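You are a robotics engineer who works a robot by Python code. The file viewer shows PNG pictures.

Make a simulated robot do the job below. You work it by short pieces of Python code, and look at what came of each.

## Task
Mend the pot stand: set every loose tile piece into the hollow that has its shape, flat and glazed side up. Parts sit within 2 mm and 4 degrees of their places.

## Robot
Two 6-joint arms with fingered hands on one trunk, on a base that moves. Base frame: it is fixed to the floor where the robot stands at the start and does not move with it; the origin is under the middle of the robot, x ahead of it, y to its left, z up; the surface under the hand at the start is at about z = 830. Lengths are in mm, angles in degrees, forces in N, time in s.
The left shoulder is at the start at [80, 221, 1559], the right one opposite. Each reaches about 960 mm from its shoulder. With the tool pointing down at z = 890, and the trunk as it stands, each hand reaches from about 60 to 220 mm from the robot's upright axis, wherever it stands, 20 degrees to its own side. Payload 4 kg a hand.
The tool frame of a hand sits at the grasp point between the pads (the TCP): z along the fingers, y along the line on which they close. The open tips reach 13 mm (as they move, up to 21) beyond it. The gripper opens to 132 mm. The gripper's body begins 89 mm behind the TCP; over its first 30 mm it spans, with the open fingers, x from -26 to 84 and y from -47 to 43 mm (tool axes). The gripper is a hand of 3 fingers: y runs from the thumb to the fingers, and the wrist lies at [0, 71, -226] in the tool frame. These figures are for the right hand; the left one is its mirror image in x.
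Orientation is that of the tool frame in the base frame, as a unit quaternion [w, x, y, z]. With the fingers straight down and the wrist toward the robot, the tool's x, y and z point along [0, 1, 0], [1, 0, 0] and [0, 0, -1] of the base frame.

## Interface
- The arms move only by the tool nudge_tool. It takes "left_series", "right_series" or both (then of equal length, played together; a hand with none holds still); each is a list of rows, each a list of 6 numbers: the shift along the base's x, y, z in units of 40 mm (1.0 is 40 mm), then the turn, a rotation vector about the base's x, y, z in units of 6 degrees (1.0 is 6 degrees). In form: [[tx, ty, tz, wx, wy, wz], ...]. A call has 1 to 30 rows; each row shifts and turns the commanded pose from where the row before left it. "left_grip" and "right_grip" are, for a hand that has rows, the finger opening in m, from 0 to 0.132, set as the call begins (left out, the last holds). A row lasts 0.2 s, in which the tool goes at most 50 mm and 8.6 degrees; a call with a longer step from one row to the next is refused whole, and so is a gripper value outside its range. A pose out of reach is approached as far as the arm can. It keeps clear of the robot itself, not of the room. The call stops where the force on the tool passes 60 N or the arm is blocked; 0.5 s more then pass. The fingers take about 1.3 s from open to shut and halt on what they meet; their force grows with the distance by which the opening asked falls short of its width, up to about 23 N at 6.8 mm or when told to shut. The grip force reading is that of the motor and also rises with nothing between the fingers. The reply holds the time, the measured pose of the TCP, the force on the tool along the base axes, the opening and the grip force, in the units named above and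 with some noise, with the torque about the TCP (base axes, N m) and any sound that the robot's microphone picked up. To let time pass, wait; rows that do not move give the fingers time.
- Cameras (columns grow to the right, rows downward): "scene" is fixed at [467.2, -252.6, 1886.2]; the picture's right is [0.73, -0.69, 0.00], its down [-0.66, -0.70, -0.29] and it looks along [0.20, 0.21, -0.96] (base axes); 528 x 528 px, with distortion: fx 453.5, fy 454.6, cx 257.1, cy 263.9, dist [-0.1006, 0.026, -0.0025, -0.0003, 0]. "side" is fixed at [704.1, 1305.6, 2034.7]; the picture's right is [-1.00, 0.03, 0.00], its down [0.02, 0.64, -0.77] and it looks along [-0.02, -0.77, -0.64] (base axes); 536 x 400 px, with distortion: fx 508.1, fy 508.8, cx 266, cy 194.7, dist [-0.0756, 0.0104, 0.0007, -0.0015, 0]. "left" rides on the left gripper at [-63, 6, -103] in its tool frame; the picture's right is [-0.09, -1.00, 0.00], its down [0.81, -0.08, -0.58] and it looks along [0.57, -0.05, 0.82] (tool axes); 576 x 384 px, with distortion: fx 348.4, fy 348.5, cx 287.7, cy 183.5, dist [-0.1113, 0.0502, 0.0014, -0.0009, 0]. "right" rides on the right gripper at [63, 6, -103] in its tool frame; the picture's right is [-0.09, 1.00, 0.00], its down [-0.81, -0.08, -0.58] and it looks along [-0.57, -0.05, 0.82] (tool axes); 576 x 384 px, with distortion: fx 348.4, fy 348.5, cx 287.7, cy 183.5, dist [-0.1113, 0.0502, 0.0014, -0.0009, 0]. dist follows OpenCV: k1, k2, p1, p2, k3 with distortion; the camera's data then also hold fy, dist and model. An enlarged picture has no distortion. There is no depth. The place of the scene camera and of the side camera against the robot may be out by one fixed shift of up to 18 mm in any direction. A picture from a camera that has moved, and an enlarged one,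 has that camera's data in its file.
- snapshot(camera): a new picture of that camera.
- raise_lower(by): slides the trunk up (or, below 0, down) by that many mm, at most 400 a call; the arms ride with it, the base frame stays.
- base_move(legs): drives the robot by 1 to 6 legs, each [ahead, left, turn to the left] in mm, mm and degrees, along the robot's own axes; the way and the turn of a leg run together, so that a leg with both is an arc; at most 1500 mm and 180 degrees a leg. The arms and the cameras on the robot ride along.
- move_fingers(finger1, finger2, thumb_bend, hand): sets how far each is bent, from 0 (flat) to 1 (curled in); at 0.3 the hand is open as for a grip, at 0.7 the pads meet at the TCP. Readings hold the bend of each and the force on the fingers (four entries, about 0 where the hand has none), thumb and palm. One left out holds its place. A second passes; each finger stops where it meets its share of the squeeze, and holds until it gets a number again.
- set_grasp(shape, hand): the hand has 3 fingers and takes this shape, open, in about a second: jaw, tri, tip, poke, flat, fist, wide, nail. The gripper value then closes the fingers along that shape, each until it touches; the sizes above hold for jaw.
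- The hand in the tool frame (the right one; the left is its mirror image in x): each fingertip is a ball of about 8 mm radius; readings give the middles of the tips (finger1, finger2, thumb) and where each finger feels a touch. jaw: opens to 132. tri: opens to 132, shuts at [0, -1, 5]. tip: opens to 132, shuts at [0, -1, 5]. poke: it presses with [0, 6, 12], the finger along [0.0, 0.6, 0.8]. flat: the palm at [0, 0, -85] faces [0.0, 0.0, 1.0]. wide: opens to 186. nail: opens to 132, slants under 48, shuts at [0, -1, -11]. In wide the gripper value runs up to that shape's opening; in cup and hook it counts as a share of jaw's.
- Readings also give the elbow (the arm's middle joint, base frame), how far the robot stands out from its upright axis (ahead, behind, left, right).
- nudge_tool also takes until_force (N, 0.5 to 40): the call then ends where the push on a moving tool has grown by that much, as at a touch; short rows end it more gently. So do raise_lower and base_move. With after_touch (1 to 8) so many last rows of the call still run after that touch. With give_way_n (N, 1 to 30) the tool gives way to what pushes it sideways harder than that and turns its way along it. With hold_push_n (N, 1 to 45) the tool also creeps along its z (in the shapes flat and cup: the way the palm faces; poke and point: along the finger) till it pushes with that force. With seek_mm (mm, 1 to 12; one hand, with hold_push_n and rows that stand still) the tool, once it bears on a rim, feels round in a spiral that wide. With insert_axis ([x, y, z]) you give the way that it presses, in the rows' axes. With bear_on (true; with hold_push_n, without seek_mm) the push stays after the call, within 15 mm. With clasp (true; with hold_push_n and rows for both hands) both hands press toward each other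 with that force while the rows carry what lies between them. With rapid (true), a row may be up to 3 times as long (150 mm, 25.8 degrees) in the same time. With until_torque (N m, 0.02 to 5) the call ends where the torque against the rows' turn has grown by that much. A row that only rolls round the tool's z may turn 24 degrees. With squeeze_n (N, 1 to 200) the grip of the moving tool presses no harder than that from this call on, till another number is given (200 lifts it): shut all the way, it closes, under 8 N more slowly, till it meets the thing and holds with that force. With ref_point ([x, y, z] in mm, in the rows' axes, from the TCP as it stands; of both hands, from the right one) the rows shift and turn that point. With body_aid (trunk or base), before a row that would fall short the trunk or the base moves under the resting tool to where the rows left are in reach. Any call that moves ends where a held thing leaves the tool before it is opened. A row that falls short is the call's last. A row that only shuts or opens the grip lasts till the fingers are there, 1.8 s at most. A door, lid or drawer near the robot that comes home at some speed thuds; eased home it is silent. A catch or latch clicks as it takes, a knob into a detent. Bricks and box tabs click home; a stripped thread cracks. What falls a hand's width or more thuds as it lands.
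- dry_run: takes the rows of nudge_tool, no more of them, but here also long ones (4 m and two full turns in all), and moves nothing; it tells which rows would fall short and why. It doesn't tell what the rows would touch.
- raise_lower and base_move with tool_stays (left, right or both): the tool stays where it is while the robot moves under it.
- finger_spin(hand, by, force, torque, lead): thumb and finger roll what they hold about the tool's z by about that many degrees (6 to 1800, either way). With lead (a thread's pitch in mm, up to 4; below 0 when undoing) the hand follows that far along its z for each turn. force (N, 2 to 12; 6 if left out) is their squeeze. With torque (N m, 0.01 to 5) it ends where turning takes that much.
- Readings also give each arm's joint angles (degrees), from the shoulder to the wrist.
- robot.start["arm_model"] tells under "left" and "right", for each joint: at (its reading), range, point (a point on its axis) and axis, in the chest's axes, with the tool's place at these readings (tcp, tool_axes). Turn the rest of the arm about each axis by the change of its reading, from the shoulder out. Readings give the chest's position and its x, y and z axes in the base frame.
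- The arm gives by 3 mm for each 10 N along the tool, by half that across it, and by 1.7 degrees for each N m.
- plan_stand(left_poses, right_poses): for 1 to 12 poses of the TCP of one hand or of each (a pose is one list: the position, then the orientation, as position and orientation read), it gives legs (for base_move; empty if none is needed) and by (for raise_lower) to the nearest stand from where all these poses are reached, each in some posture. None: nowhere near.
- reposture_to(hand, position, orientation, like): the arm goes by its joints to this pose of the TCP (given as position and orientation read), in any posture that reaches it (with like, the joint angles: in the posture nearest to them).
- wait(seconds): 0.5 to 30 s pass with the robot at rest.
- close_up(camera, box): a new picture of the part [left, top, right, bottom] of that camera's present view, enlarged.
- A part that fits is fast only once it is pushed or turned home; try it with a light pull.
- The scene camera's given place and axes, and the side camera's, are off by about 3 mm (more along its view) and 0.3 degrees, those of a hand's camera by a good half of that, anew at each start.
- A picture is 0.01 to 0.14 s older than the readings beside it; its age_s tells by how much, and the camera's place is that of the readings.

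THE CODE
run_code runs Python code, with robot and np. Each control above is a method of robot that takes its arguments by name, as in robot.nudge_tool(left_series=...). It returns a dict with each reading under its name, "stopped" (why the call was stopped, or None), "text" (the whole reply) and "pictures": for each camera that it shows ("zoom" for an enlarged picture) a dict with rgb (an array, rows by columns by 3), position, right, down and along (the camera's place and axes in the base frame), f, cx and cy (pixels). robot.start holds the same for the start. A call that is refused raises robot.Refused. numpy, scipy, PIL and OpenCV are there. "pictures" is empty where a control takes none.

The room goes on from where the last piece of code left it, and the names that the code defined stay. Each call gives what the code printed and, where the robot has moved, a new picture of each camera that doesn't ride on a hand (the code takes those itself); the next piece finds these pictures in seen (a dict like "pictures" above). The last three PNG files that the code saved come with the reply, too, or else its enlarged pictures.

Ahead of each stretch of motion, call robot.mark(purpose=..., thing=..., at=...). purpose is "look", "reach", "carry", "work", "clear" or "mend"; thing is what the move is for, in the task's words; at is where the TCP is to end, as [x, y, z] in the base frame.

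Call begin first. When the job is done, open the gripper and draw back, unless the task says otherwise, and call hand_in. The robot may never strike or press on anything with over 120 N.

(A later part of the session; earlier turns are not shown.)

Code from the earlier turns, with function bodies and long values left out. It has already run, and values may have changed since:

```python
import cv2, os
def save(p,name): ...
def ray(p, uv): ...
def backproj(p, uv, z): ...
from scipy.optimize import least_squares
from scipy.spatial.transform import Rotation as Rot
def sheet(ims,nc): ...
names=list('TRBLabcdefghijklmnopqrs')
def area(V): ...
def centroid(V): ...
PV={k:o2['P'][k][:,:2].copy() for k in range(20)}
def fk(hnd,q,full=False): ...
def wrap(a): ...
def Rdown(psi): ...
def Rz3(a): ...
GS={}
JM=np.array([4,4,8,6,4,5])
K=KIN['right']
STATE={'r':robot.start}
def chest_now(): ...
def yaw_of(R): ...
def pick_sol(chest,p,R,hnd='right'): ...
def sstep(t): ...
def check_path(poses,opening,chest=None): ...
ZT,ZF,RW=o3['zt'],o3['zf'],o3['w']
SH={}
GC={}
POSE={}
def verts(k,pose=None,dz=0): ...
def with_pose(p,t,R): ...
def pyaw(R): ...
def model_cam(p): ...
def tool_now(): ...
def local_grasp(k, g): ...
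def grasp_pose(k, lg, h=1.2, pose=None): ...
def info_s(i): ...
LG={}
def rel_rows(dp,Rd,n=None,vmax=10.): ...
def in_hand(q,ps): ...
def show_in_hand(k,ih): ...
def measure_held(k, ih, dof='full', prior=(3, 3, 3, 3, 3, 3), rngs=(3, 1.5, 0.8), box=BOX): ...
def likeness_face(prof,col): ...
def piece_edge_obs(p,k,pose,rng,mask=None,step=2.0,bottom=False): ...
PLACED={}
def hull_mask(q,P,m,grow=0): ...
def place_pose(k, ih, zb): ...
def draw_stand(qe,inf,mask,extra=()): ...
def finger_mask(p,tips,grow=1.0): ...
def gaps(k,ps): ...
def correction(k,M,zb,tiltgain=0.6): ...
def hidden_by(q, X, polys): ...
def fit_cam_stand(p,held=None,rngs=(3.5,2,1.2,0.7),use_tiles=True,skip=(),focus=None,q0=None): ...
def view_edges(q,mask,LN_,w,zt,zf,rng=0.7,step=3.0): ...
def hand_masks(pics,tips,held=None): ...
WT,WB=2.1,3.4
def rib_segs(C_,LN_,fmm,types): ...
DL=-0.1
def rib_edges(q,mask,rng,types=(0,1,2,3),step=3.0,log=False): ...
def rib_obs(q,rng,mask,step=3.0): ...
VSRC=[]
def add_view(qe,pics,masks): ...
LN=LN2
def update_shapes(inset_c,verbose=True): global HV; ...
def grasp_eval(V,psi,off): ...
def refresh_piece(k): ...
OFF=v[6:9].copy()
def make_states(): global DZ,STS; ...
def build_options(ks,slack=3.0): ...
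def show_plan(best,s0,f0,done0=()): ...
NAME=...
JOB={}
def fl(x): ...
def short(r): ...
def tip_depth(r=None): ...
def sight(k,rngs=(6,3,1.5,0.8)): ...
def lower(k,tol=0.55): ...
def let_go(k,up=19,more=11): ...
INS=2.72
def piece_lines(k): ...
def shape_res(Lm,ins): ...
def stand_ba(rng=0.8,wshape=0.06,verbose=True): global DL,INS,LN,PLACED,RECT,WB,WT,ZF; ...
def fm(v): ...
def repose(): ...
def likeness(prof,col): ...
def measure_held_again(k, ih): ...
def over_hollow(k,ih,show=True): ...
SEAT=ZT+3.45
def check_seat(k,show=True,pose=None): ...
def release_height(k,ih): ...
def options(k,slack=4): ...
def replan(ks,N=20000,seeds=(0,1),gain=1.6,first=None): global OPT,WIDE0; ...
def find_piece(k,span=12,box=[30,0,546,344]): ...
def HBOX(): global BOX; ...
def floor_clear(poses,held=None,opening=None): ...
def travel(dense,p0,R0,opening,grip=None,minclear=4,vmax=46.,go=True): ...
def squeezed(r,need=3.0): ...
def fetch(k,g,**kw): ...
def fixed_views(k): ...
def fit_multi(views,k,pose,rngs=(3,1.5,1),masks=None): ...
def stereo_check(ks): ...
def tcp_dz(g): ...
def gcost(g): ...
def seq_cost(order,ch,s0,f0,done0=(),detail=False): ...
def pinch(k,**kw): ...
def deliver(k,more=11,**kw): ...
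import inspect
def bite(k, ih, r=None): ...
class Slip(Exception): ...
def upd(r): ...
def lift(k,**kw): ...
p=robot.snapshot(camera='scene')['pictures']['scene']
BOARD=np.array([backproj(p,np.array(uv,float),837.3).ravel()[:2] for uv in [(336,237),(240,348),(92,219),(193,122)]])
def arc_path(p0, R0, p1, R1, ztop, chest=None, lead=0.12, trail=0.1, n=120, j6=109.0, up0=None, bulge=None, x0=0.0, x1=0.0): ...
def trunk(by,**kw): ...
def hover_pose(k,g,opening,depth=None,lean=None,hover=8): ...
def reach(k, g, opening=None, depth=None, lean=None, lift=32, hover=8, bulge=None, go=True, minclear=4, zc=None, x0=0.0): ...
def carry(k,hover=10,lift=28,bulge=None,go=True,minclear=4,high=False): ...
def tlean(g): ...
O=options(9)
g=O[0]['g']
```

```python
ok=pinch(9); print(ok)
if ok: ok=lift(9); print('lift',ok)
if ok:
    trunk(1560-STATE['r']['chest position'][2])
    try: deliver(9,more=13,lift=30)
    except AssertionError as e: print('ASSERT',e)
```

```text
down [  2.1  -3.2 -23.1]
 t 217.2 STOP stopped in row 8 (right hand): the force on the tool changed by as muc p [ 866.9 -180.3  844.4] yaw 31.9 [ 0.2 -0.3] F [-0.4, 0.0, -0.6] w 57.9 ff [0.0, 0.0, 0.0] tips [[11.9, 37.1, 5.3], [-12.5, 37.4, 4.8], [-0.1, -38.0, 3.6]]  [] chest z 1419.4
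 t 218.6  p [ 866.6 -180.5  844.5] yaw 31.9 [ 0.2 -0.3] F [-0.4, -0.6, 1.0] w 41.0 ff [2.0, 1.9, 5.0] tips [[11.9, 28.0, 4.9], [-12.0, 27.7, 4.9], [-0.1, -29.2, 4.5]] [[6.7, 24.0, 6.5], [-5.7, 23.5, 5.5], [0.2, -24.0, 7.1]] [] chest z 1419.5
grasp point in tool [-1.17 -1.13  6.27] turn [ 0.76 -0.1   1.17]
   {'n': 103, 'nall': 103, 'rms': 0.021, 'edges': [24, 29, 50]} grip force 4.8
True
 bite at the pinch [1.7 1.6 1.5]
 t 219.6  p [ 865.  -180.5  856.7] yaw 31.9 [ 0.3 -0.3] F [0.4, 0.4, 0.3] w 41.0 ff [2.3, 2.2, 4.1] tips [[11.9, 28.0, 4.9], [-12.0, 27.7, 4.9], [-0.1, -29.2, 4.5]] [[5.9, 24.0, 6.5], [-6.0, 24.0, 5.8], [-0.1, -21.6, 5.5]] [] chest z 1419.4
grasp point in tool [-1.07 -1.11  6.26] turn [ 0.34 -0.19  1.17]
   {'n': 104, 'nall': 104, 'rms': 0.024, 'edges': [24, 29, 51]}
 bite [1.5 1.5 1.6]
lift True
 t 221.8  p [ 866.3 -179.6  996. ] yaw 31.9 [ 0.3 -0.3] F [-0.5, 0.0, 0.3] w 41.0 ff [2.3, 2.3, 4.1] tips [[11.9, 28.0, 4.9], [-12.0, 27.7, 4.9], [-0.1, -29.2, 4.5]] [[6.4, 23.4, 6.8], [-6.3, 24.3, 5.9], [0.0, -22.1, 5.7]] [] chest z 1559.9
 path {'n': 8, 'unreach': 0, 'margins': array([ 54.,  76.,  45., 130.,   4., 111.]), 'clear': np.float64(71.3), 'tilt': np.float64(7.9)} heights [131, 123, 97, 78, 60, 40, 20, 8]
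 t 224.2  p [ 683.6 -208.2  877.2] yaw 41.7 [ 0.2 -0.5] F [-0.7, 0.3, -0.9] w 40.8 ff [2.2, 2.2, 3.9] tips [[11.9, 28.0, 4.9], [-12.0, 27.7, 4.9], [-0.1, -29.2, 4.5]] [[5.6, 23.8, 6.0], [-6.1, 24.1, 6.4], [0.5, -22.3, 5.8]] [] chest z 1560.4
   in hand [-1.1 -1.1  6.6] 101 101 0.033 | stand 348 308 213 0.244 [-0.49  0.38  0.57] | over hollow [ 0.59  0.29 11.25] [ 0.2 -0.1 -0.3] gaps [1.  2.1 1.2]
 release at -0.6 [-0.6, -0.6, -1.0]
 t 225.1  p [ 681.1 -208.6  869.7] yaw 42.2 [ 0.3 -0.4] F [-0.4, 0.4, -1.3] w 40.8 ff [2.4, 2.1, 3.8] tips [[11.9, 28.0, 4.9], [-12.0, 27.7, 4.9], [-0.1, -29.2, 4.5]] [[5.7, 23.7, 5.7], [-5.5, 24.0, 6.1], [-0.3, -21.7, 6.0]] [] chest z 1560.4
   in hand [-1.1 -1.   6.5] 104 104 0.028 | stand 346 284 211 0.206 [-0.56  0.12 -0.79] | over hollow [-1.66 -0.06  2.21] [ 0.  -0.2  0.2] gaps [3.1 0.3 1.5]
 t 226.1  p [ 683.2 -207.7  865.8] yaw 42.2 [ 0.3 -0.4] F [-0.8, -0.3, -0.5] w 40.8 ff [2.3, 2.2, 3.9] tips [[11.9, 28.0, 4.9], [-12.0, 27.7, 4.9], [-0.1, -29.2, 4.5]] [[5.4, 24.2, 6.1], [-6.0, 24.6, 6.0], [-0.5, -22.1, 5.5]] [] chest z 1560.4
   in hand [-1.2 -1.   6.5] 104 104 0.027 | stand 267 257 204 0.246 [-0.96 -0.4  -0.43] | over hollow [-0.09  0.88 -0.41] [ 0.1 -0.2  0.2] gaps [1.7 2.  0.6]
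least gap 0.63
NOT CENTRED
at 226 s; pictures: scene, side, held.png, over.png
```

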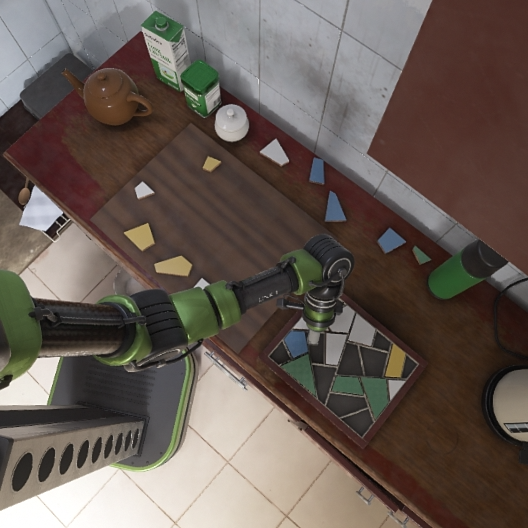

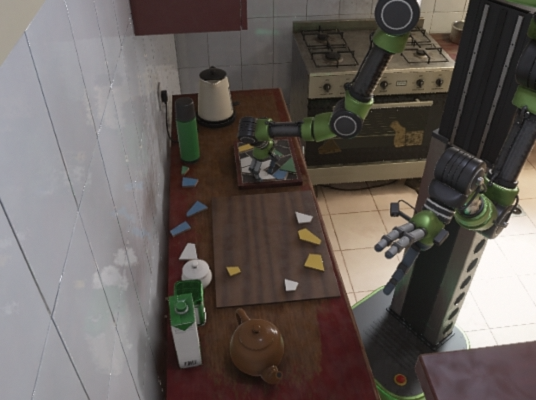

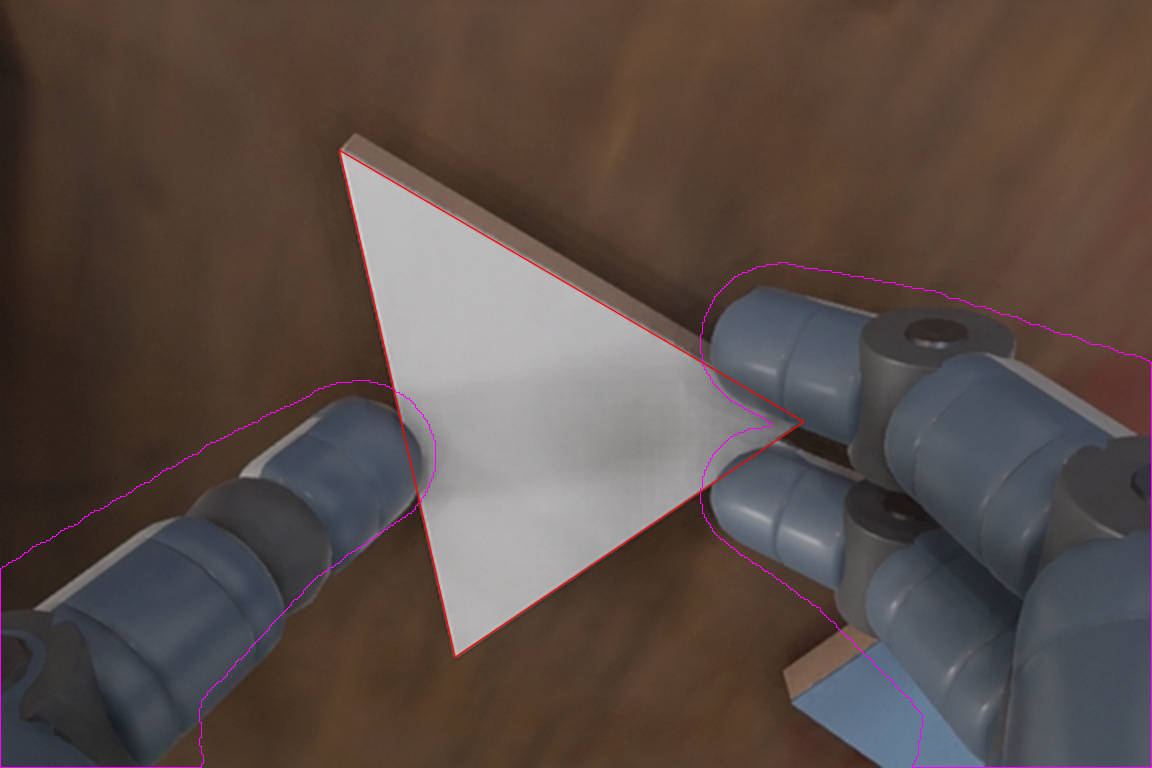

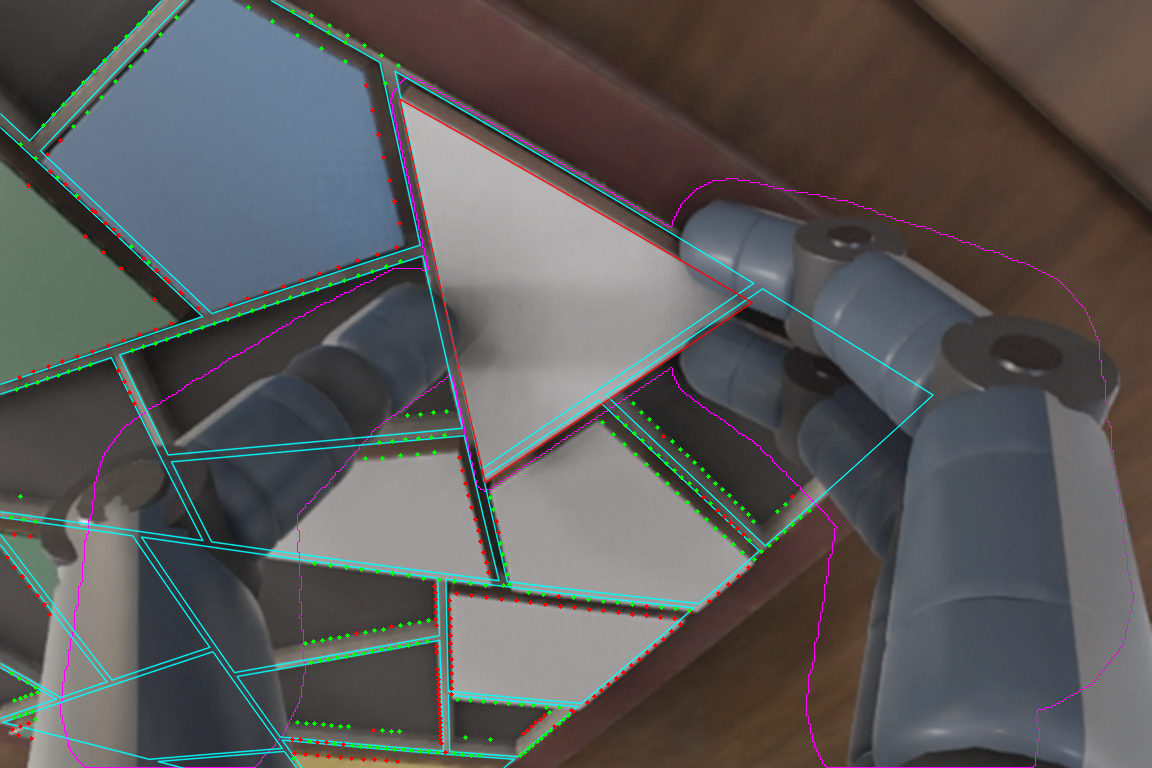

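```python
let_go(9,more=13)
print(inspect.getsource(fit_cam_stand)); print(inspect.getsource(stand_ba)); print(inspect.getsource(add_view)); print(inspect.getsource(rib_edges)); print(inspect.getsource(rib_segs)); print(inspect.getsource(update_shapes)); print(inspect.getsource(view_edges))
```

```text
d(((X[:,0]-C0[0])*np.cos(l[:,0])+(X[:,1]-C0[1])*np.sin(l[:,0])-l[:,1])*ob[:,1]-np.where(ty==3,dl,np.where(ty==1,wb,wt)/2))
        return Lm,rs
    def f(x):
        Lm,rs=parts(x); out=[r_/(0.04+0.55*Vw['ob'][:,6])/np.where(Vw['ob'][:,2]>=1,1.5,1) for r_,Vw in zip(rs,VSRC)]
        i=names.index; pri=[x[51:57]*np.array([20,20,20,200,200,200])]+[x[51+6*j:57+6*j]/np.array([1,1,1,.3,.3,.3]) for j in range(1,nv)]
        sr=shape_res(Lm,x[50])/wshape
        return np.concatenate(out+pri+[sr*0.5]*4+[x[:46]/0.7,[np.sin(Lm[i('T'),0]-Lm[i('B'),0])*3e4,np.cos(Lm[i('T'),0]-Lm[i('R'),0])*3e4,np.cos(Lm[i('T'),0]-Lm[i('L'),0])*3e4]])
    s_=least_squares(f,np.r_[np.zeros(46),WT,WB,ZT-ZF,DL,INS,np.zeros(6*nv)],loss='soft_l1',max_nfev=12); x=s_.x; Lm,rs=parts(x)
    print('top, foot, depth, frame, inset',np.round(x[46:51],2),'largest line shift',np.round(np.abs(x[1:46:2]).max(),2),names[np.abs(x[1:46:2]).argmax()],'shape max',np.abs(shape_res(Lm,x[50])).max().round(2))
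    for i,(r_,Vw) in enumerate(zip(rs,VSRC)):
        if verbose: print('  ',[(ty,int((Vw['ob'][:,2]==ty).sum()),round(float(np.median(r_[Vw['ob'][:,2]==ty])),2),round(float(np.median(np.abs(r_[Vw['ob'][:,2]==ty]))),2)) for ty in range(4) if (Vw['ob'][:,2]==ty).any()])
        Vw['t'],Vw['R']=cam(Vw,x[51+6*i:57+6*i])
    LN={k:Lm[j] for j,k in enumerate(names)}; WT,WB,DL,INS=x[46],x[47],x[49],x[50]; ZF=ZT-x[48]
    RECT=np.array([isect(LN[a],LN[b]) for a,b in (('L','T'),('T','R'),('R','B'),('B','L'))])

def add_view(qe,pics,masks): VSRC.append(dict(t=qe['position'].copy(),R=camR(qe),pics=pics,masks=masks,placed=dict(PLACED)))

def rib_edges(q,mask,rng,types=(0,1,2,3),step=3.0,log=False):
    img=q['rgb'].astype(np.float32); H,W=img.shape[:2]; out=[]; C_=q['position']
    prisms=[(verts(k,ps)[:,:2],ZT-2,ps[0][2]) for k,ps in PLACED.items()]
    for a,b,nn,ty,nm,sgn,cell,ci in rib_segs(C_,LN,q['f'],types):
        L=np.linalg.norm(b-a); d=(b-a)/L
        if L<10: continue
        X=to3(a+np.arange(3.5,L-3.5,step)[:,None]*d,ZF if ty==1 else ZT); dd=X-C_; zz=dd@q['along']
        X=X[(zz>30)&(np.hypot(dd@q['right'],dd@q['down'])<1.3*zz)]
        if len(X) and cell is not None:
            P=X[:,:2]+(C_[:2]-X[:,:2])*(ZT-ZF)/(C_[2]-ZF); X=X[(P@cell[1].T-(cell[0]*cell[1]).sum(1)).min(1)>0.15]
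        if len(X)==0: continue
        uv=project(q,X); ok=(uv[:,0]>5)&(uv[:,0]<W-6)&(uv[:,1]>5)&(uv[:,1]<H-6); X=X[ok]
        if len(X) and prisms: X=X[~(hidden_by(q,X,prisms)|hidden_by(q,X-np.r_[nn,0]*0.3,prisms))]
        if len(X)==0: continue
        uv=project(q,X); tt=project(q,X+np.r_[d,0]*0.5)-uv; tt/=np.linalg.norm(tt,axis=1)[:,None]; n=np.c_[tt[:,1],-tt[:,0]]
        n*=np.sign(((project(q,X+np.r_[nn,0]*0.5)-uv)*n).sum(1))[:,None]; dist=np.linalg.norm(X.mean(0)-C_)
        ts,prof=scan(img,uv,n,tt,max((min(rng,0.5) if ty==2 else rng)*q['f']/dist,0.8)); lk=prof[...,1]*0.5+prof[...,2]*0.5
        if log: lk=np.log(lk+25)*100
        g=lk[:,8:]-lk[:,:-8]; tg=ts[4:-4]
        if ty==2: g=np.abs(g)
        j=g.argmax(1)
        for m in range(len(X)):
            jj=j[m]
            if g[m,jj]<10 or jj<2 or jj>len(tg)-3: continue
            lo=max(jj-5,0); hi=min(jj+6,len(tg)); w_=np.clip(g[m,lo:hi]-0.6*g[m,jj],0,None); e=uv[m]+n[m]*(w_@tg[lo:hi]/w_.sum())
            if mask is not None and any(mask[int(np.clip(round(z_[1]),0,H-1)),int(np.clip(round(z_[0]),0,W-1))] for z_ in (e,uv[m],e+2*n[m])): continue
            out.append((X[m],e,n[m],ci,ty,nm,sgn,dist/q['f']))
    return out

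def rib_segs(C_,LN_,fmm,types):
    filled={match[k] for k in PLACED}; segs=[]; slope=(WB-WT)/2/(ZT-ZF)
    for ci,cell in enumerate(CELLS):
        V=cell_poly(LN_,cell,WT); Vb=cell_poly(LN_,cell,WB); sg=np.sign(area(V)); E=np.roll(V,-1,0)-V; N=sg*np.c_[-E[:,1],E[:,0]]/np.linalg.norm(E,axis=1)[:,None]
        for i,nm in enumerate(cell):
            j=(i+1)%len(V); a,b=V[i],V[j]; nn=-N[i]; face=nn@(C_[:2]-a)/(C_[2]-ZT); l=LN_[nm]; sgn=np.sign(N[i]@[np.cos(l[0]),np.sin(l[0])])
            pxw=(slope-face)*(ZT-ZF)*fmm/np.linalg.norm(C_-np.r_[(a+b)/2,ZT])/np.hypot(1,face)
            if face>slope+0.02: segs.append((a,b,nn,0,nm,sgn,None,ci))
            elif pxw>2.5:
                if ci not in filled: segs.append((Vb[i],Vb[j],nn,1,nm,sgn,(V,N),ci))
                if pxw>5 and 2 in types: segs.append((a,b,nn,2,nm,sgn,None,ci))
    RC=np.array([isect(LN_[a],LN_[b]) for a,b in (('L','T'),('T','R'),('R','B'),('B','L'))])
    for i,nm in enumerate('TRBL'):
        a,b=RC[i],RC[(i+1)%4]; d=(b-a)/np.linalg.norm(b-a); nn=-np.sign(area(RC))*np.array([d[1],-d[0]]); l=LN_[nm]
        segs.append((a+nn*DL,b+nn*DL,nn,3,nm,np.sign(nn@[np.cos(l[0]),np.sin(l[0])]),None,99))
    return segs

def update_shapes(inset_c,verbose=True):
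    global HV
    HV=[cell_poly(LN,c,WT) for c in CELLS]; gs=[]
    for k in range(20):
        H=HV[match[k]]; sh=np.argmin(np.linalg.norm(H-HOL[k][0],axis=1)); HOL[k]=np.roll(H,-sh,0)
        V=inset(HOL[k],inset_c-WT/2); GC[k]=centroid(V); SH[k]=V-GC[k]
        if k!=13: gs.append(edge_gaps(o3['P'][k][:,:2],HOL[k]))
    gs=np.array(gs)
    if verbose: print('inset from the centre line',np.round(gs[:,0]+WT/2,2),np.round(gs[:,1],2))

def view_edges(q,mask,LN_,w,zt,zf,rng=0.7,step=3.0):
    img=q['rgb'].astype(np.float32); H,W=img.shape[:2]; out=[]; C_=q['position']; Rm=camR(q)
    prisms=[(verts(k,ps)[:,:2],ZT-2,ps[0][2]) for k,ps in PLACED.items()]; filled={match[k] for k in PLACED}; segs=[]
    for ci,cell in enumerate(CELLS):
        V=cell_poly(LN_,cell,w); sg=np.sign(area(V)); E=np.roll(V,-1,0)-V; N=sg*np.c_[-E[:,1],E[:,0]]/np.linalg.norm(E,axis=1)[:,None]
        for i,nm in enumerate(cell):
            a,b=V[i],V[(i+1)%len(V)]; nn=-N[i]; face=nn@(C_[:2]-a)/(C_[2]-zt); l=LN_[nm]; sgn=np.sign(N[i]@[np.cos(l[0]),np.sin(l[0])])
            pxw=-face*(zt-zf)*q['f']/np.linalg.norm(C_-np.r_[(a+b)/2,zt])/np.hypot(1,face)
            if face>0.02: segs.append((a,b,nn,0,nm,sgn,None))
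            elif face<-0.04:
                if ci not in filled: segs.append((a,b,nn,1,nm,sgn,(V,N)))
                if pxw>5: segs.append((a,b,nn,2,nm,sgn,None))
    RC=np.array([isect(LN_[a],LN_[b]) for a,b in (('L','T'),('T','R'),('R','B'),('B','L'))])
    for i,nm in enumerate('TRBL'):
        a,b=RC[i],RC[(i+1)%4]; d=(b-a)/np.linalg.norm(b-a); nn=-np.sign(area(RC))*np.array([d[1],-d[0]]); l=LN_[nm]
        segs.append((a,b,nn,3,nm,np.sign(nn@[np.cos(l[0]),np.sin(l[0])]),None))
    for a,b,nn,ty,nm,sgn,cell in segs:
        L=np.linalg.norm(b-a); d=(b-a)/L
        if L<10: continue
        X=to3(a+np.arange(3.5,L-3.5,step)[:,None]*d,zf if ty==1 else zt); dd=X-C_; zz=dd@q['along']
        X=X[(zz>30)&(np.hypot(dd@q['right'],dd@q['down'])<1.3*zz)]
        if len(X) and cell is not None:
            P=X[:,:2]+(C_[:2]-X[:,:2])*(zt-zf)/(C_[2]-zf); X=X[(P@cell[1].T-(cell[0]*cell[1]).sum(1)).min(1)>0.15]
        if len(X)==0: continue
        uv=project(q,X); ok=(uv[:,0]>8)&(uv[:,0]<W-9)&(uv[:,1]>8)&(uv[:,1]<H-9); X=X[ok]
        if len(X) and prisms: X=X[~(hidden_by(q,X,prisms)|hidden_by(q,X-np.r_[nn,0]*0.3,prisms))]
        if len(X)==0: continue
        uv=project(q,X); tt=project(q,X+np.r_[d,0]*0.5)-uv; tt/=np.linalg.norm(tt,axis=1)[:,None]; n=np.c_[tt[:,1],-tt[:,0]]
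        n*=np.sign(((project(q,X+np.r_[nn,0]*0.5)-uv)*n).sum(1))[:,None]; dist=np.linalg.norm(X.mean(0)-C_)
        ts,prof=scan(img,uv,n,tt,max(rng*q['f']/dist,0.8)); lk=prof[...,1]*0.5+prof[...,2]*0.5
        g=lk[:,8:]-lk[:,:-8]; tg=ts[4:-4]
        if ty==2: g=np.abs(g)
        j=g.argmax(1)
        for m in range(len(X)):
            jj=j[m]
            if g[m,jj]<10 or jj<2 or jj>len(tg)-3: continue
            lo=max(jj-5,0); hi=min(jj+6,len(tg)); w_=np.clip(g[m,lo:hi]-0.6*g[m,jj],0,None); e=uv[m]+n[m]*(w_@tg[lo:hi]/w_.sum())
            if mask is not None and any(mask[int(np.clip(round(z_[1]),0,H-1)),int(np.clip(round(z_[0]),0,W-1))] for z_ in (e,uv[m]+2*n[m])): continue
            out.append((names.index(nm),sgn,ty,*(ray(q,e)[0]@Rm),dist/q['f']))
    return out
at 228 s; pictures: scene, side, seat.png
```

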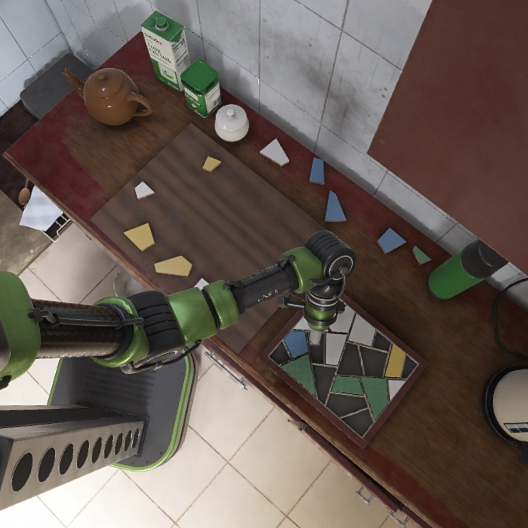

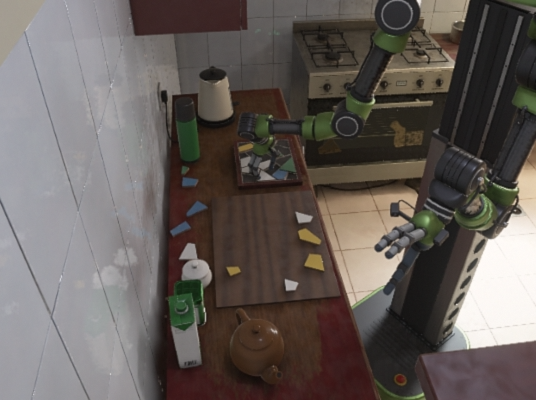

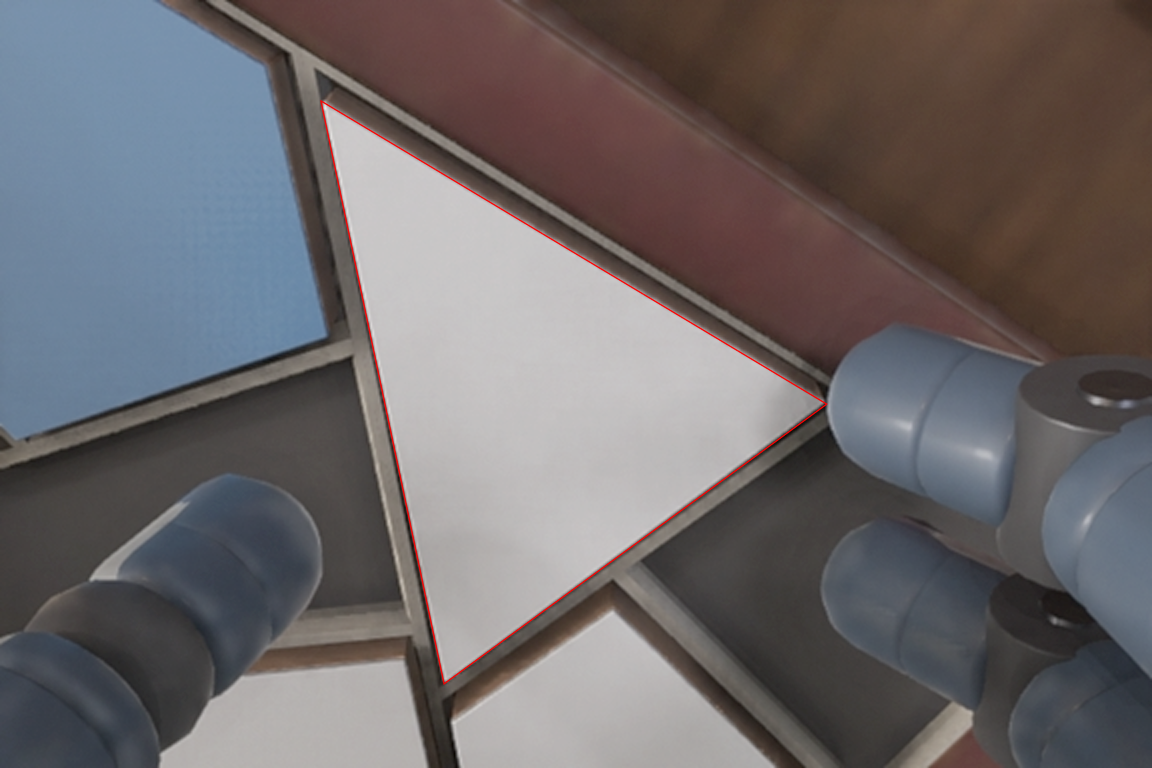

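```python
Cs=JOB['Cs']; print(Cs['ok'],np.round(Cs['ps'][0][:2]-GC[9],2),round(pyaw(Cs['ps'][1]),2),np.round(verts(9,Cs['psf'])[:,2]-SEAT,1))
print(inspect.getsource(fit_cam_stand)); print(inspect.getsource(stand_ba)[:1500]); print(len(VSRC),[ (len(v['pics']),sorted(v['placed'])) for v in VSRC]); print(WT,WB,ZT-ZF,DL,INS)
```

```text
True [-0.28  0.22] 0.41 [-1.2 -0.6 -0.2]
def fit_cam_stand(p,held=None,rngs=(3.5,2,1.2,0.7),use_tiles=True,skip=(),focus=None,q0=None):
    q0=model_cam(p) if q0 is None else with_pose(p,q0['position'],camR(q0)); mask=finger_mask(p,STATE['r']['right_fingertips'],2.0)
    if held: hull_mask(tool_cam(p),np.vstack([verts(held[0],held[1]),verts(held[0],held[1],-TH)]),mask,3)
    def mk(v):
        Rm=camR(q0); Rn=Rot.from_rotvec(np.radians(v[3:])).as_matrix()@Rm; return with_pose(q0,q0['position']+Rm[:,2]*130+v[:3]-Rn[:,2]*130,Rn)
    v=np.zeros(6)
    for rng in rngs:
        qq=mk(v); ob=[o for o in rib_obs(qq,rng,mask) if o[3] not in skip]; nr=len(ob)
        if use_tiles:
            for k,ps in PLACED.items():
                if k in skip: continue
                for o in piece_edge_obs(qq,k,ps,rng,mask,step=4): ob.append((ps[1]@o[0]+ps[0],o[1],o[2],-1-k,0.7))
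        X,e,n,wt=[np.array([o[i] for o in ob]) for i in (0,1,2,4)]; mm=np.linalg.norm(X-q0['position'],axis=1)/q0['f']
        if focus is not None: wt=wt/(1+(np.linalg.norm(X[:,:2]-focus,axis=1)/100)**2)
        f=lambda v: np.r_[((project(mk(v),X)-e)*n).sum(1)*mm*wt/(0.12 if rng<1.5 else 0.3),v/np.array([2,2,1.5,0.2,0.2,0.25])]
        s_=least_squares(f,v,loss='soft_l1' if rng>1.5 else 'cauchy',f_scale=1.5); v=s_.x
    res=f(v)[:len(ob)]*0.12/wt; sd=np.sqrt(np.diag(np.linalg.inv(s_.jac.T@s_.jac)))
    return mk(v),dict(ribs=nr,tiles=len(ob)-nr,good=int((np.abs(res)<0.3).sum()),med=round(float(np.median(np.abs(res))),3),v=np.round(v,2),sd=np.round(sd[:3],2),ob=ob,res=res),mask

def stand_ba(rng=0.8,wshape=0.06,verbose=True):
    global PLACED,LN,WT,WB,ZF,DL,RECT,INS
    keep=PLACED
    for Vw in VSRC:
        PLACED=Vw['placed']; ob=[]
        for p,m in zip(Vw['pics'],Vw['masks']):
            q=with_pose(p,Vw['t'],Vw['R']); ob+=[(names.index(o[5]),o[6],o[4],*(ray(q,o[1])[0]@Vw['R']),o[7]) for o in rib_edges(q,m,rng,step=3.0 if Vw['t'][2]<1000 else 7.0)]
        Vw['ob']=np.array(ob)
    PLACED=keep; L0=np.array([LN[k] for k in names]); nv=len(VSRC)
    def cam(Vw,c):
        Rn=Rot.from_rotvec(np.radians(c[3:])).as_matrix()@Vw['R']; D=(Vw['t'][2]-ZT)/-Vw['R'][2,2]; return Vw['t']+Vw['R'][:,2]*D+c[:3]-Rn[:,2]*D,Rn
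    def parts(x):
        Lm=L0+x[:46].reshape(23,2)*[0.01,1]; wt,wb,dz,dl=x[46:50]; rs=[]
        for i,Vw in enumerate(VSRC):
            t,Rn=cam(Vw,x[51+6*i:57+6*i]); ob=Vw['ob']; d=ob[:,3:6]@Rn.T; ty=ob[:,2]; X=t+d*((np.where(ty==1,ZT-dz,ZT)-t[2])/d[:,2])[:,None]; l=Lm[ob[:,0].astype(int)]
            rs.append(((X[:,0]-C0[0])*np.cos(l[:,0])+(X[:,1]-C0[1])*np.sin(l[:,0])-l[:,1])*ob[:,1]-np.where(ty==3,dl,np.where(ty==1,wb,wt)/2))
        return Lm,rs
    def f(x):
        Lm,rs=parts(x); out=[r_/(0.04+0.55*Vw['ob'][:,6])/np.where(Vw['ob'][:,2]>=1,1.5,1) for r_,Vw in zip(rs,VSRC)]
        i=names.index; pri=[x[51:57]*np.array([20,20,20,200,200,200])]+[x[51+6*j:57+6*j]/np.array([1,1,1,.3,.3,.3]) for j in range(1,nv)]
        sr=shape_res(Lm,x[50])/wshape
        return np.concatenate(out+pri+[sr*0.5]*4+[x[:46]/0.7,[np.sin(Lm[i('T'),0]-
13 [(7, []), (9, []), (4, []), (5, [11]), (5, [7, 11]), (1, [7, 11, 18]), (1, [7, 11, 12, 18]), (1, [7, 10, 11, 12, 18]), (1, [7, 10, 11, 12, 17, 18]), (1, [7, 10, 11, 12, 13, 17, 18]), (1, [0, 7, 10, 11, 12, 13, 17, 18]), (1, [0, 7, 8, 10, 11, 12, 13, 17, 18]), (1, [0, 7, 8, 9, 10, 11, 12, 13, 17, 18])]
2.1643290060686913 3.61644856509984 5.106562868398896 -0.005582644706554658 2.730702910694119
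at 228 s; pictures: none, as the robot has not moved
```

```python
def tile_ba(rng=1.2,apply=True,free_h=True):
    global PLACED,SEAT
    keep=PLACED; VV=[v for v in VSRC if v['placed']]; ks=sorted(keep); data=[]
    for Vw in VV:
        PLACED={k:keep[k] for k in Vw['placed']}; rb=[]; tb=[]
        for p,m in zip(Vw['pics'],Vw['masks']):
            q=with_pose(p,Vw['t'],Vw['R'])
            rb+=[(*o[0],*(ray(q,o[1])[0]@Vw['R']),names.index(o[5]),o[7]) for o in rib_edges(q,m,0.8,types=(0,1,3))]
            for k in PLACED:
                for o in piece_edge_obs(q,k,PLACED[k],rng,m,step=4):
                    E=SH[k][(o[3]+1)%len(SH[k])]-SH[k][o[3]]; nn=np.array([E[1],-E[0]])/np.linalg.norm(E)*np.sign(area(SH[k]))
                    tb.append((ks.index(k),*o[0][:2],*nn,*(ray(q,o[1])[0]@Vw['R']),np.linalg.norm(PLACED[k][0]-Vw['t'])/q['f']))
        data.append((np.array(rb),np.array(tb)))
    PLACED=keep; L0=np.array([LN[k] for k in names]); nk=len(ks); T0=np.array([np.r_[keep[k][0][:2],pyaw(keep[k][1])] for k in ks])
    def cam(Vw,c):
        Rn=Rot.from_rotvec(np.radians(c[3:])).as_matrix()@Vw['R']; D=(Vw['t'][2]-ZT)/-Vw['R'][2,2]; return Vw['t']+Vw['R'][:,2]*D+c[:3]-Rn[:,2]*D,Rn
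    def parts(x):
        T=T0+x[2:2+3*nk].reshape(nk,3); out=[]
        for i,(Vw,(rb,tb)) in enumerate(zip(VV,data)):
            t,Rn=cam(Vw,x[2+3*nk+6*i:8+3*nk+6*i]); d=rb[:,3:6]@Rn.T; X=t+d*((rb[:,2]-t[2])/d[:,2])[:,None]; l=L0[rb[:,6].astype(int),0]
            r1=(X[:,0]-rb[:,0])*np.cos(l)+(X[:,1]-rb[:,1])*np.sin(l)
            d=tb[:,5:8]@Rn.T; X=t+d*((SEAT+x[0]-t[2])/d[:,2])[:,None]; Tk=T[tb[:,0].astype(int)]; c,s=np.cos(np.radians(Tk[:,2])),np.sin(np.radians(Tk[:,2])); D=X[:,:2]-Tk[:,:2]
            r2=(c*D[:,0]+s*D[:,1]-tb[:,1])*tb[:,3]+(-s*D[:,0]+c*D[:,1]-tb[:,2])*tb[:,4]-x[1]; out.append((r1,r2))
        return T,out
    def f(x):
        T,out=parts(x); return np.concatenate([np.r_[r1/(0.04+0.55*rb[:,7]),r2/(0.04+0.55*tb[:,8])] for (r1,r2),(rb,tb) in zip(out,data)]+[x[2:]/np.r_[np.full(3*nk,1.),np.tile([1,1,1,.3,.3,.3],len(VV))],[x[0]/(1 if free_h else 1e-3),x[1]/0.3]])
    s_=least_squares(f,np.zeros(2+3*nk+6*len(VV)),loss='soft_l1',max_nfev=15); x=s_.x; T,out=parts(x)
    print('seat height change %.2f, outline change %.2f'%(x[0],x[1])); print({k:tuple(np.round(T[i]-np.r_[GC[k],0],1).tolist()) for i,k in enumerate(ks)})
    print([(round(float(np.median(np.abs(a))),2),round(float(np.median(np.abs(b))),2)) for a,b in out])
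    if apply:
        SEAT+=x[0]
        for i,k in enumerate(ks): PLACED[k]=(np.r_[T[i,:2],SEAT],Rz3(T[i,2]))
        for i,Vw in enumerate(VV): Vw['t'],Vw['R']=cam(Vw,x[2+3*nk+6*i:8+3*nk+6*i]); Vw['placed']={k:PLACED[k] for k in Vw['placed']}
    return x
x=tile_ba(apply=False)
```

```text
seat height change 0.35, outline change -0.01
{0: (-0.3, 0.3, -0.0), 7: (0.1, 0.5, 0.2), 8: (0.1, -0.4, -0.1), 9: (-0.7, 0.5, 0.6), 10: (0.4, 0.8, 0.1), 11: (0.6, 0.2, -0.1), 12: (-0.1, -0.4, 0.6), 13: (-0.2, -0.0, 0.5), 17: (0.3, 0.4, 0.0), 18: (-0.8, -0.5, -0.3)}
[(0.1, 0.1), (0.07, 0.08), (0.07, 0.05), (0.08, 0.09), (0.1, 0.09), (0.13, 0.09), (0.12, 0.11), (0.14, 0.1), (0.15, 0.07), (0.11, 0.1)]
at 228 s; pictures: none, as the robot has not moved
```

```python
x=tile_ba(); x=tile_ba(rng=0.8); print(SEAT-ZT)
REM=[k for k in range(20) if k not in PLACED]; print(REM)
for k in (16,15,14,19,1,4,3):
    print('--',k); O=options(k)
```

```text
seat height change 0.35, outline change -0.01
{0: (-0.3, 0.3, -0.0), 7: (0.1, 0.5, 0.2), 8: (0.1, -0.4, -0.1), 9: (-0.7, 0.5, 0.6), 10: (0.4, 0.8, 0.1), 11: (0.6, 0.2, -0.1), 12: (-0.1, -0.4, 0.6), 13: (-0.2, -0.0, 0.5), 17: (0.3, 0.4, 0.0), 18: (-0.8, -0.5, -0.3)}
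[(0.1, 0.1), (0.07, 0.08), (0.07, 0.05), (0.08, 0.09), (0.1, 0.09), (0.13, 0.09), (0.12, 0.11), (0.14, 0.1), (0.15, 0.07), (0.11, 0.1)]
seat height change -0.01, outline change -0.01
{0: (-0.3, 0.3, -0.0), 7: (0.1, 0.5, 0.3), 8: (0.2, -0.4, -0.2), 9: (-0.7, 0.5, 0.6), 10: (0.4, 0.8, 0.1), 11: (0.6, 0.2, -0.1), 12: (-0.1, -0.4, 0.6), 13: (-0.2, -0.0, 0.5), 17: (0.3, 0.4, 0.1), 18: (-0.8, -0.5, -0.3)}
[(0.09, 0.09), (0.07, 0.07), (0.07, 0.05), (0.08, 0.09), (0.1, 0.09), (0.13, 0.09), (0.12, 0.1), (0.13, 0.1), (0.15, 0.07), (0.12, 0.1)]
3.787204733391036
[1, 2, 3, 4, 5, 6, 14, 15, 16, 19]
-- 16
#0 S psi -170 off -1.0 t3 f11 w46 dy-2.8 mg8 c3.9 cl327 phi 178->56 A - 1468-1558 B 1348-1588 1393-1468 [10, 15]
#1 S psi 58 off -1.0 t8 f6 w41 dy0.3 mg8 c4.2 cl299 phi 36->-61 A 1573-1588 1453-1558 B 1513-1588 1408-1468 [15]
#2 S psi 60 off -2.0 t6 f8 w41 dy1.0 mg8 c4.2 cl299 phi 38->-59 A 1573-1588 1453-1558 B 1513-1588 1408-1468 [15]
#3 S psi 64 off -3.0 t2 f12 w41 dy0.4 mg6 c4.2 cl300 phi 42->-56 A 1558-1588 1468-1558 B 1498-1588 1423-1453 [15]
#4 S psi -168 off -3.0 t5 f9 w47 dy-0.1 mg7 c4.2 cl327 phi 180->58 A - 1453-1558 B 1348-1588 1393-1468 [10, 15]
#5 S psi 54 off 0.0 t12 f2 w42 dy0.8 mg9 c4.6 cl298 phi 33->-65 A 1588-1588 1438-1573 B 1528-1588 1393-1468 [15]
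#6 S psi -164 off -4.0 t9 f5 w47 dy-1.0 mg9 c5.0 cl327 phi -175->62 A - 1438-1558 B 1348-1588 1378-1468 [10, 15]
#7 S psi -174 off 0.0 t1 f15 w47 dy-1.7 mg6 c5.7 cl327 phi 172->53 A 1558-1588 1483-1558 B 1348-1588 1408-1468 [10, 15]
-- 15
#0 S psi -34 off -1.0 t8 f6 w80 dy-5.3 mg6 c6.0 cl269 phi -54->-160 A 1513-1588 1258-1588 B 1573-1588 1258-1588 [4, 10]
#1 S psi -32 off -1.0 t6 f4 w80 dy-6.5 mg4 c6.2 cl271 phi -52->-158 A 1528-1588 1258-1588 B 1573-1588 1258-1588 [4, 10]
#2 S psi -38 off -2.0 t12 f10 w81 dy-1.3 mg7 c6.8 cl268 phi -57->-165 A 1498-1588 1333-1588 B 1558-1588 1258-1588 [4, 10]
#3 S psi 120 off 7.0 t4 f11 w76 dy8.0 mg6 c7.0 cl304 phi 73->-9 A 1423-1588 1558-1558 B 1333-1588 - [4, 10, 16]
#4 F psi -128 off 0.0 t13 f13 w41 dy5.5 mg16 c7.1 cl290 phi -153->94 A 1333-1588 1303-1588 B 1333-1588 1258-1573 [7, 16]
#5 S psi 118 off 8.0 t2 f9 w76 dy8.3 mg4 c7.7 cl304 phi 71->-10 A 1438-1588 1558-1558 B 1348-1588 - [4, 10, 16]
#6 F psi 52 off 3.0 t13 f13 w39 dy-5.5 mg7 c7.7 cl268 phi 15->-69 A - 1423-1588 B 1588-1588 1408-1528 [7, 16]
#7 F psi -124 off 0.0 t9 f17 w41 dy7.3 mg14 c7.9 cl291 phi -148->98 A 1333-1588 1288-1588 B 1333-1588 1258-1588 [7, 16]
-- 14
#0 F psi 80 off 0.0 t1 f11 w59 dy4.5 mg16 c3.4 cl214 phi 25->75 A - 1378-1543 B 1588-1588 1288-1483 [0, 1, 10]
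#1 F psi 78 off 0.0 t3 f9 w59 dy3.6 mg15 c3.6 cl213 phi 23->73 A - 1378-1543 B 1588-1588 1303-1468 [0, 1, 10]
#2 F psi 74 off 0.0 t7 f5 w59 dy1.9 mg12 c3.9 cl212 phi 20->69 A - 1393-1543 B 1588-1588 1318-1468 [0, 1, 10]
#3 F psi -100 off 1.0 t11 f1 w59 dy-0.3 mg5 c5.1 cl232 phi -142->-90 A 1258-1588 1288-1573 B 1288-1588 1258-1483 [1, 10]
#4 F psi -102 off 3.0 t9 f3 w58 dy-1.1 mg6 c5.2 cl230 phi -144->-92 A 1258-1588 1273-1573 B 1288-1588 1258-1483 [1, 10]
#5 F psi 84 off 0.0 t3 f15 w59 dy6.2 mg16 c5.2 cl215 phi 28->79 A 1588-1588 1348-1558 B 1573-1588 1273-1483 [0, 1, 10]
#6 F psi -106 off 5.0 t5 f7 w58 dy-2.8 mg5 c5.6 cl228 phi -148->-96 A 1258-1588 1258-1573 B 1303-1588 1258-1498 [1, 10]
#7 F psi -110 off 8.0 t1 f11 w57 dy-4.5 mg5 c5.8 cl225 phi -153->-100 A 1258-1588 1258-1573 B 1303-1588 1258-1498 [1, 10]
-- 19
#0 S psi 60 off -1.0 t9 f13 w32 dy1.8 mg7 c5.4 cl104 phi 9->-170 A 1543-1543 1498-1588 B 1573-1588 1258-1588 [13]
#1 S psi 58 off 0.0 t11 f11 w33 dy0.6 mg7 c5.4 cl104 phi 7->-172 A 1543-1543 1588-1588 B 1573-1588 1258-1588 [13]
#2 S psi -164 off 0.0 t14 f8 w32 dy-0.0 mg7 c5.5 cl114 phi 141->-30 A 1258-1588 1588-1588 B 1258-1588 1573-1588 [12, 13]
#3 S psi -168 off 1.0 t10 f12 w32 dy-0.3 mg6 c5.5 cl115 phi 136->-33 A 1258-1588 1573-1588 B 1258-1588 1573-1588 [12, 13]
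#4 F psi -100 off 0.0 t12 f11 w36 dy4.8 mg7 c6.6 cl111 phi -145->23 A 1258-1588 1588-1588 B 1258-1588 1573-1588 [13]
#5 S psi -170 off 2.0 t8 f14 w31 dy-1.6 mg7 c6.7 cl116 phi 134->-35 A 1258-1588 1573-1588 B 1258-1588 1573-1588 [12, 13]
#6 F psi -10 off 0.0 t13 f12 w35 dy-5.3 mg7 c7.0 cl85 phi -53->106 A 1483-1573 1273-1588 B 1528-1588 1258-1588 [12]
#7 F psi -96 off -2.0 t8 f15 w36 dy6.5 mg7 c7.1 cl115 phi -140->27 A 1258-1588 1588-1588 B 1258-1588 1558-1588 [13]
-- 1
#0 S psi 78 off -2.0 t13 f9 w27 dy0.0 mg7 c5.8 cl21 phi 42->-148 A 1438-1438 1258-1588 B 1453-1498 1258-1528 [0, 14]
#1 S psi 80 off -3.0 t11 f11 w27 dy1.5 mg7 c5.9 cl21 phi 44->-145 A 1438-1453 1258-1588 B 1438-1498 1258-1513 [0, 14]
#2 S psi 84 off -4.0 t7 f15 w27 dy2.2 mg7 c7.2 cl23 phi 48->-141 A 1423-1453 1258-1588 B 1438-1498 1258-1513 [0, 14]
#3 F psi -76 off -1.0 t12 f13 w30 dy5.7 mg6 c7.5 cl18 phi -100->49 A 1258-1528 1438-1468 B 1273-1558 1363-1378 [14]
#4 S psi 88 off -5.0 t3 f19 w27 dy2.9 mg6 c8.7 cl24 phi 51->-137 A 1423-1453 1258-1573 B 1423-1498 1258-1513 [0, 14]
#5 F psi -72 off -2.0 t8 f17 w29 dy7.5 mg5 c9.0 cl18 phi -96->53 A 1258-1528 1423-1468 B 1288-1543 1348-1378 [14]
#6 F psi 104 off 5.0 t13 f12 w28 dy-5.3 mg5 c9.0 cl34 phi 66->-119 A 1378-1483 1258-1558 B 1363-1528 1258-1483 [14]
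#7 F psi 102 off 6.0 t11 f14 w28 dy-6.2 mg5 c9.2 cl35 phi 64->-121 A 1393-1483 1258-1558 B 1378-1528 1258-1483 [14]
-- 4
#0 F psi 142 off 0.0 t12 f17 w38 dy7.2 mg16 c8.6 cl55 phi 140->-2 A 1258-1498 1573-1588 B 1258-1483 - [2, 7, 12]
#1 F psi 144 off 0.0 t10 f19 w38 dy8.1 mg14 c9.2 cl54 phi 142->-0 A 1258-1498 1573-1588 B 1258-1483 - [2, 7, 12]
#2 S psi 168 off 11.0 t14 f9 w44 dy3.3 mg5 c11.0 cl52 phi 170->19 A 1423-1543 1588-1588 B - 1543-1543 [2, 7, 12, 17]
#3 S psi 60 off -3.0 t12 f10 w70 dy-8.6 mg7 c11.6 cl3 phi 56->-74 A 1348-1363 1423-1588 B 1303-1333 1423-1588 [3, 15]
#4 S psi 56 off -1.0 t8 f14 w70 dy-6.6 mg5 c12.1 cl-0 phi 52->-78 A - 1393-1588 B 1318-1333 1408-1588 [3, 15]
-- 3
#0 F psi 134 off 0.0 t2 f9 w32 dy4.0 mg14 c6.4 cl0 phi 122->-2 A 1258-1408 1588-1588 B 1258-1408 - [13, 17]
#1 F psi 136 off 0.0 t0 f11 w32 dy4.9 mg14 c6.5 cl-0 phi 124->-0 A 1258-1408 1588-1588 B 1258-1408 1543-1543 [13, 17]
#2 F psi 130 off 0.0 t6 f5 w32 dy2.3 mg16 c7.1 cl-1 phi 117->-6 A 1258-1393 1588-1588 B 1258-1408 - [13, 17]
#3 F psi 126 off 0.0 t10 f1 w32 dy0.6 mg18 c7.9 cl-3 phi 113->-9 A 1258-1393 1588-1588 B 1258-1393 - [13, 17]
#4 F psi 140 off 0.0 t4 f15 w33 dy6.6 mg12 c9.2 cl-1 phi 128->3 A 1258-1408 1588-1588 B 1258-1423 1543-1543 [13, 17]
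#5 F psi 122 off 0.0 t14 f3 w32 dy-1.1 mg20 c9.7 cl-4 phi 109->-12 A 1258-1378 1573-1588 B 1258-1393 - [13, 17]
at 228 s; pictures: none, as the robot has not moved
```

```python
def draw_grasps(items,sc=3.2,W=400):
    ims=[]
    for k,g in items:
        im=np.full((W,W,3),255,np.uint8); c=centroid(PV[k]); f=lambda P:np.int32(np.round(np.c_[W/2-(np.atleast_2d(P)[:,1]-c[1])*sc,W/2-(np.atleast_2d(P)[:,0]-c[0])*sc]))
        cv2.polylines(im,[f(PV[k])],True,(0,0,0),2,cv2.LINE_AA); cv2.circle(im,tuple(f(c)[0].tolist()),3,(0,0,0),-1)
        if g is not None:
            for i,t in enumerate(g['tips']): cv2.circle(im,tuple(f(t)[0].tolist()),int(8*sc),(200,0,0) if i==2 else (0,0,220),2,cv2.LINE_AA)
            cv2.putText(im,'P%d psi%d w%.0f %s'%(k,g['psi'],g['width'],np.round(g['ang']).astype(int).tolist()),(5,18),0,0.55,(0,0,0),1,cv2.LINE_AA)
        else: cv2.putText(im,'P%d'%k,(5,18),0,0.55,(0,0,0),1,cv2.LINE_AA)
        ims.append(im)
    return sheet(ims,4)
import io,contextlib
def quiet(f,*a,**k):
    with contextlib.redirect_stdout(io.StringIO()): return f(*a,**k)
OO={k:quiet(options,k) for k in REM}
save(draw_grasps([(16,OO[16][2]['g']),(16,OO[16][3]['g']),(15,OO[15][0]['g']),(15,OO[15][4]['g']),(15,GS[15][0]),(14,OO[14][3]['g']),(14,OO[14][0]['g']),(19,OO[19][3]['g']),(1,OO[1][1]['g']),(4,OO[4][0]['g']),(3,OO[3][0]['g']),(6,GS[6][0]),(2,OO[2][0]['g']),(5,OO[5][0]['g']),(5,GS[5][0]),(4,GS[4][0])]),'gr.png')
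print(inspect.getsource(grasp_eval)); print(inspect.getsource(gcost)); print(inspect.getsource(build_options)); print(JM)
```

```text
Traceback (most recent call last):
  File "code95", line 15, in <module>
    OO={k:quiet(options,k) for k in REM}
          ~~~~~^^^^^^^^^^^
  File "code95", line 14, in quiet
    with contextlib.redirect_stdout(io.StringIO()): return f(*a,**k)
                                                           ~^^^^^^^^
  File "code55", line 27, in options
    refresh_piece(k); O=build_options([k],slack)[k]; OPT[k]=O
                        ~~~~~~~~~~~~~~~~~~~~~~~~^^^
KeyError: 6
at 228 s; pictures: none, as the robot has not moved
```

```python
OO={k:quiet(options,k) for k in REM if k!=6}
save(draw_grasps([(16,OO[16][2]['g']),(16,OO[16][3]['g']),(15,OO[15][0]['g']),(15,OO[15][4]['g']),(15,GS[15][0]),(14,OO[14][3]['g']),(14,OO[14][0]['g']),(19,OO[19][3]['g']),(1,OO[1][1]['g']),(4,OO[4][0]['g']),(3,OO[3][0]['g']),(6,GS[6][0] if GS[6] else None),(2,OO[2][0]['g']),(5,OO[5][0]['g']),(5,GS[5][0]),(4,GS[4][0])]),'gr.png')
print(JM)
```

```text
[4 4 8 6 4 5]
at 228 s; pictures: gr.png
```

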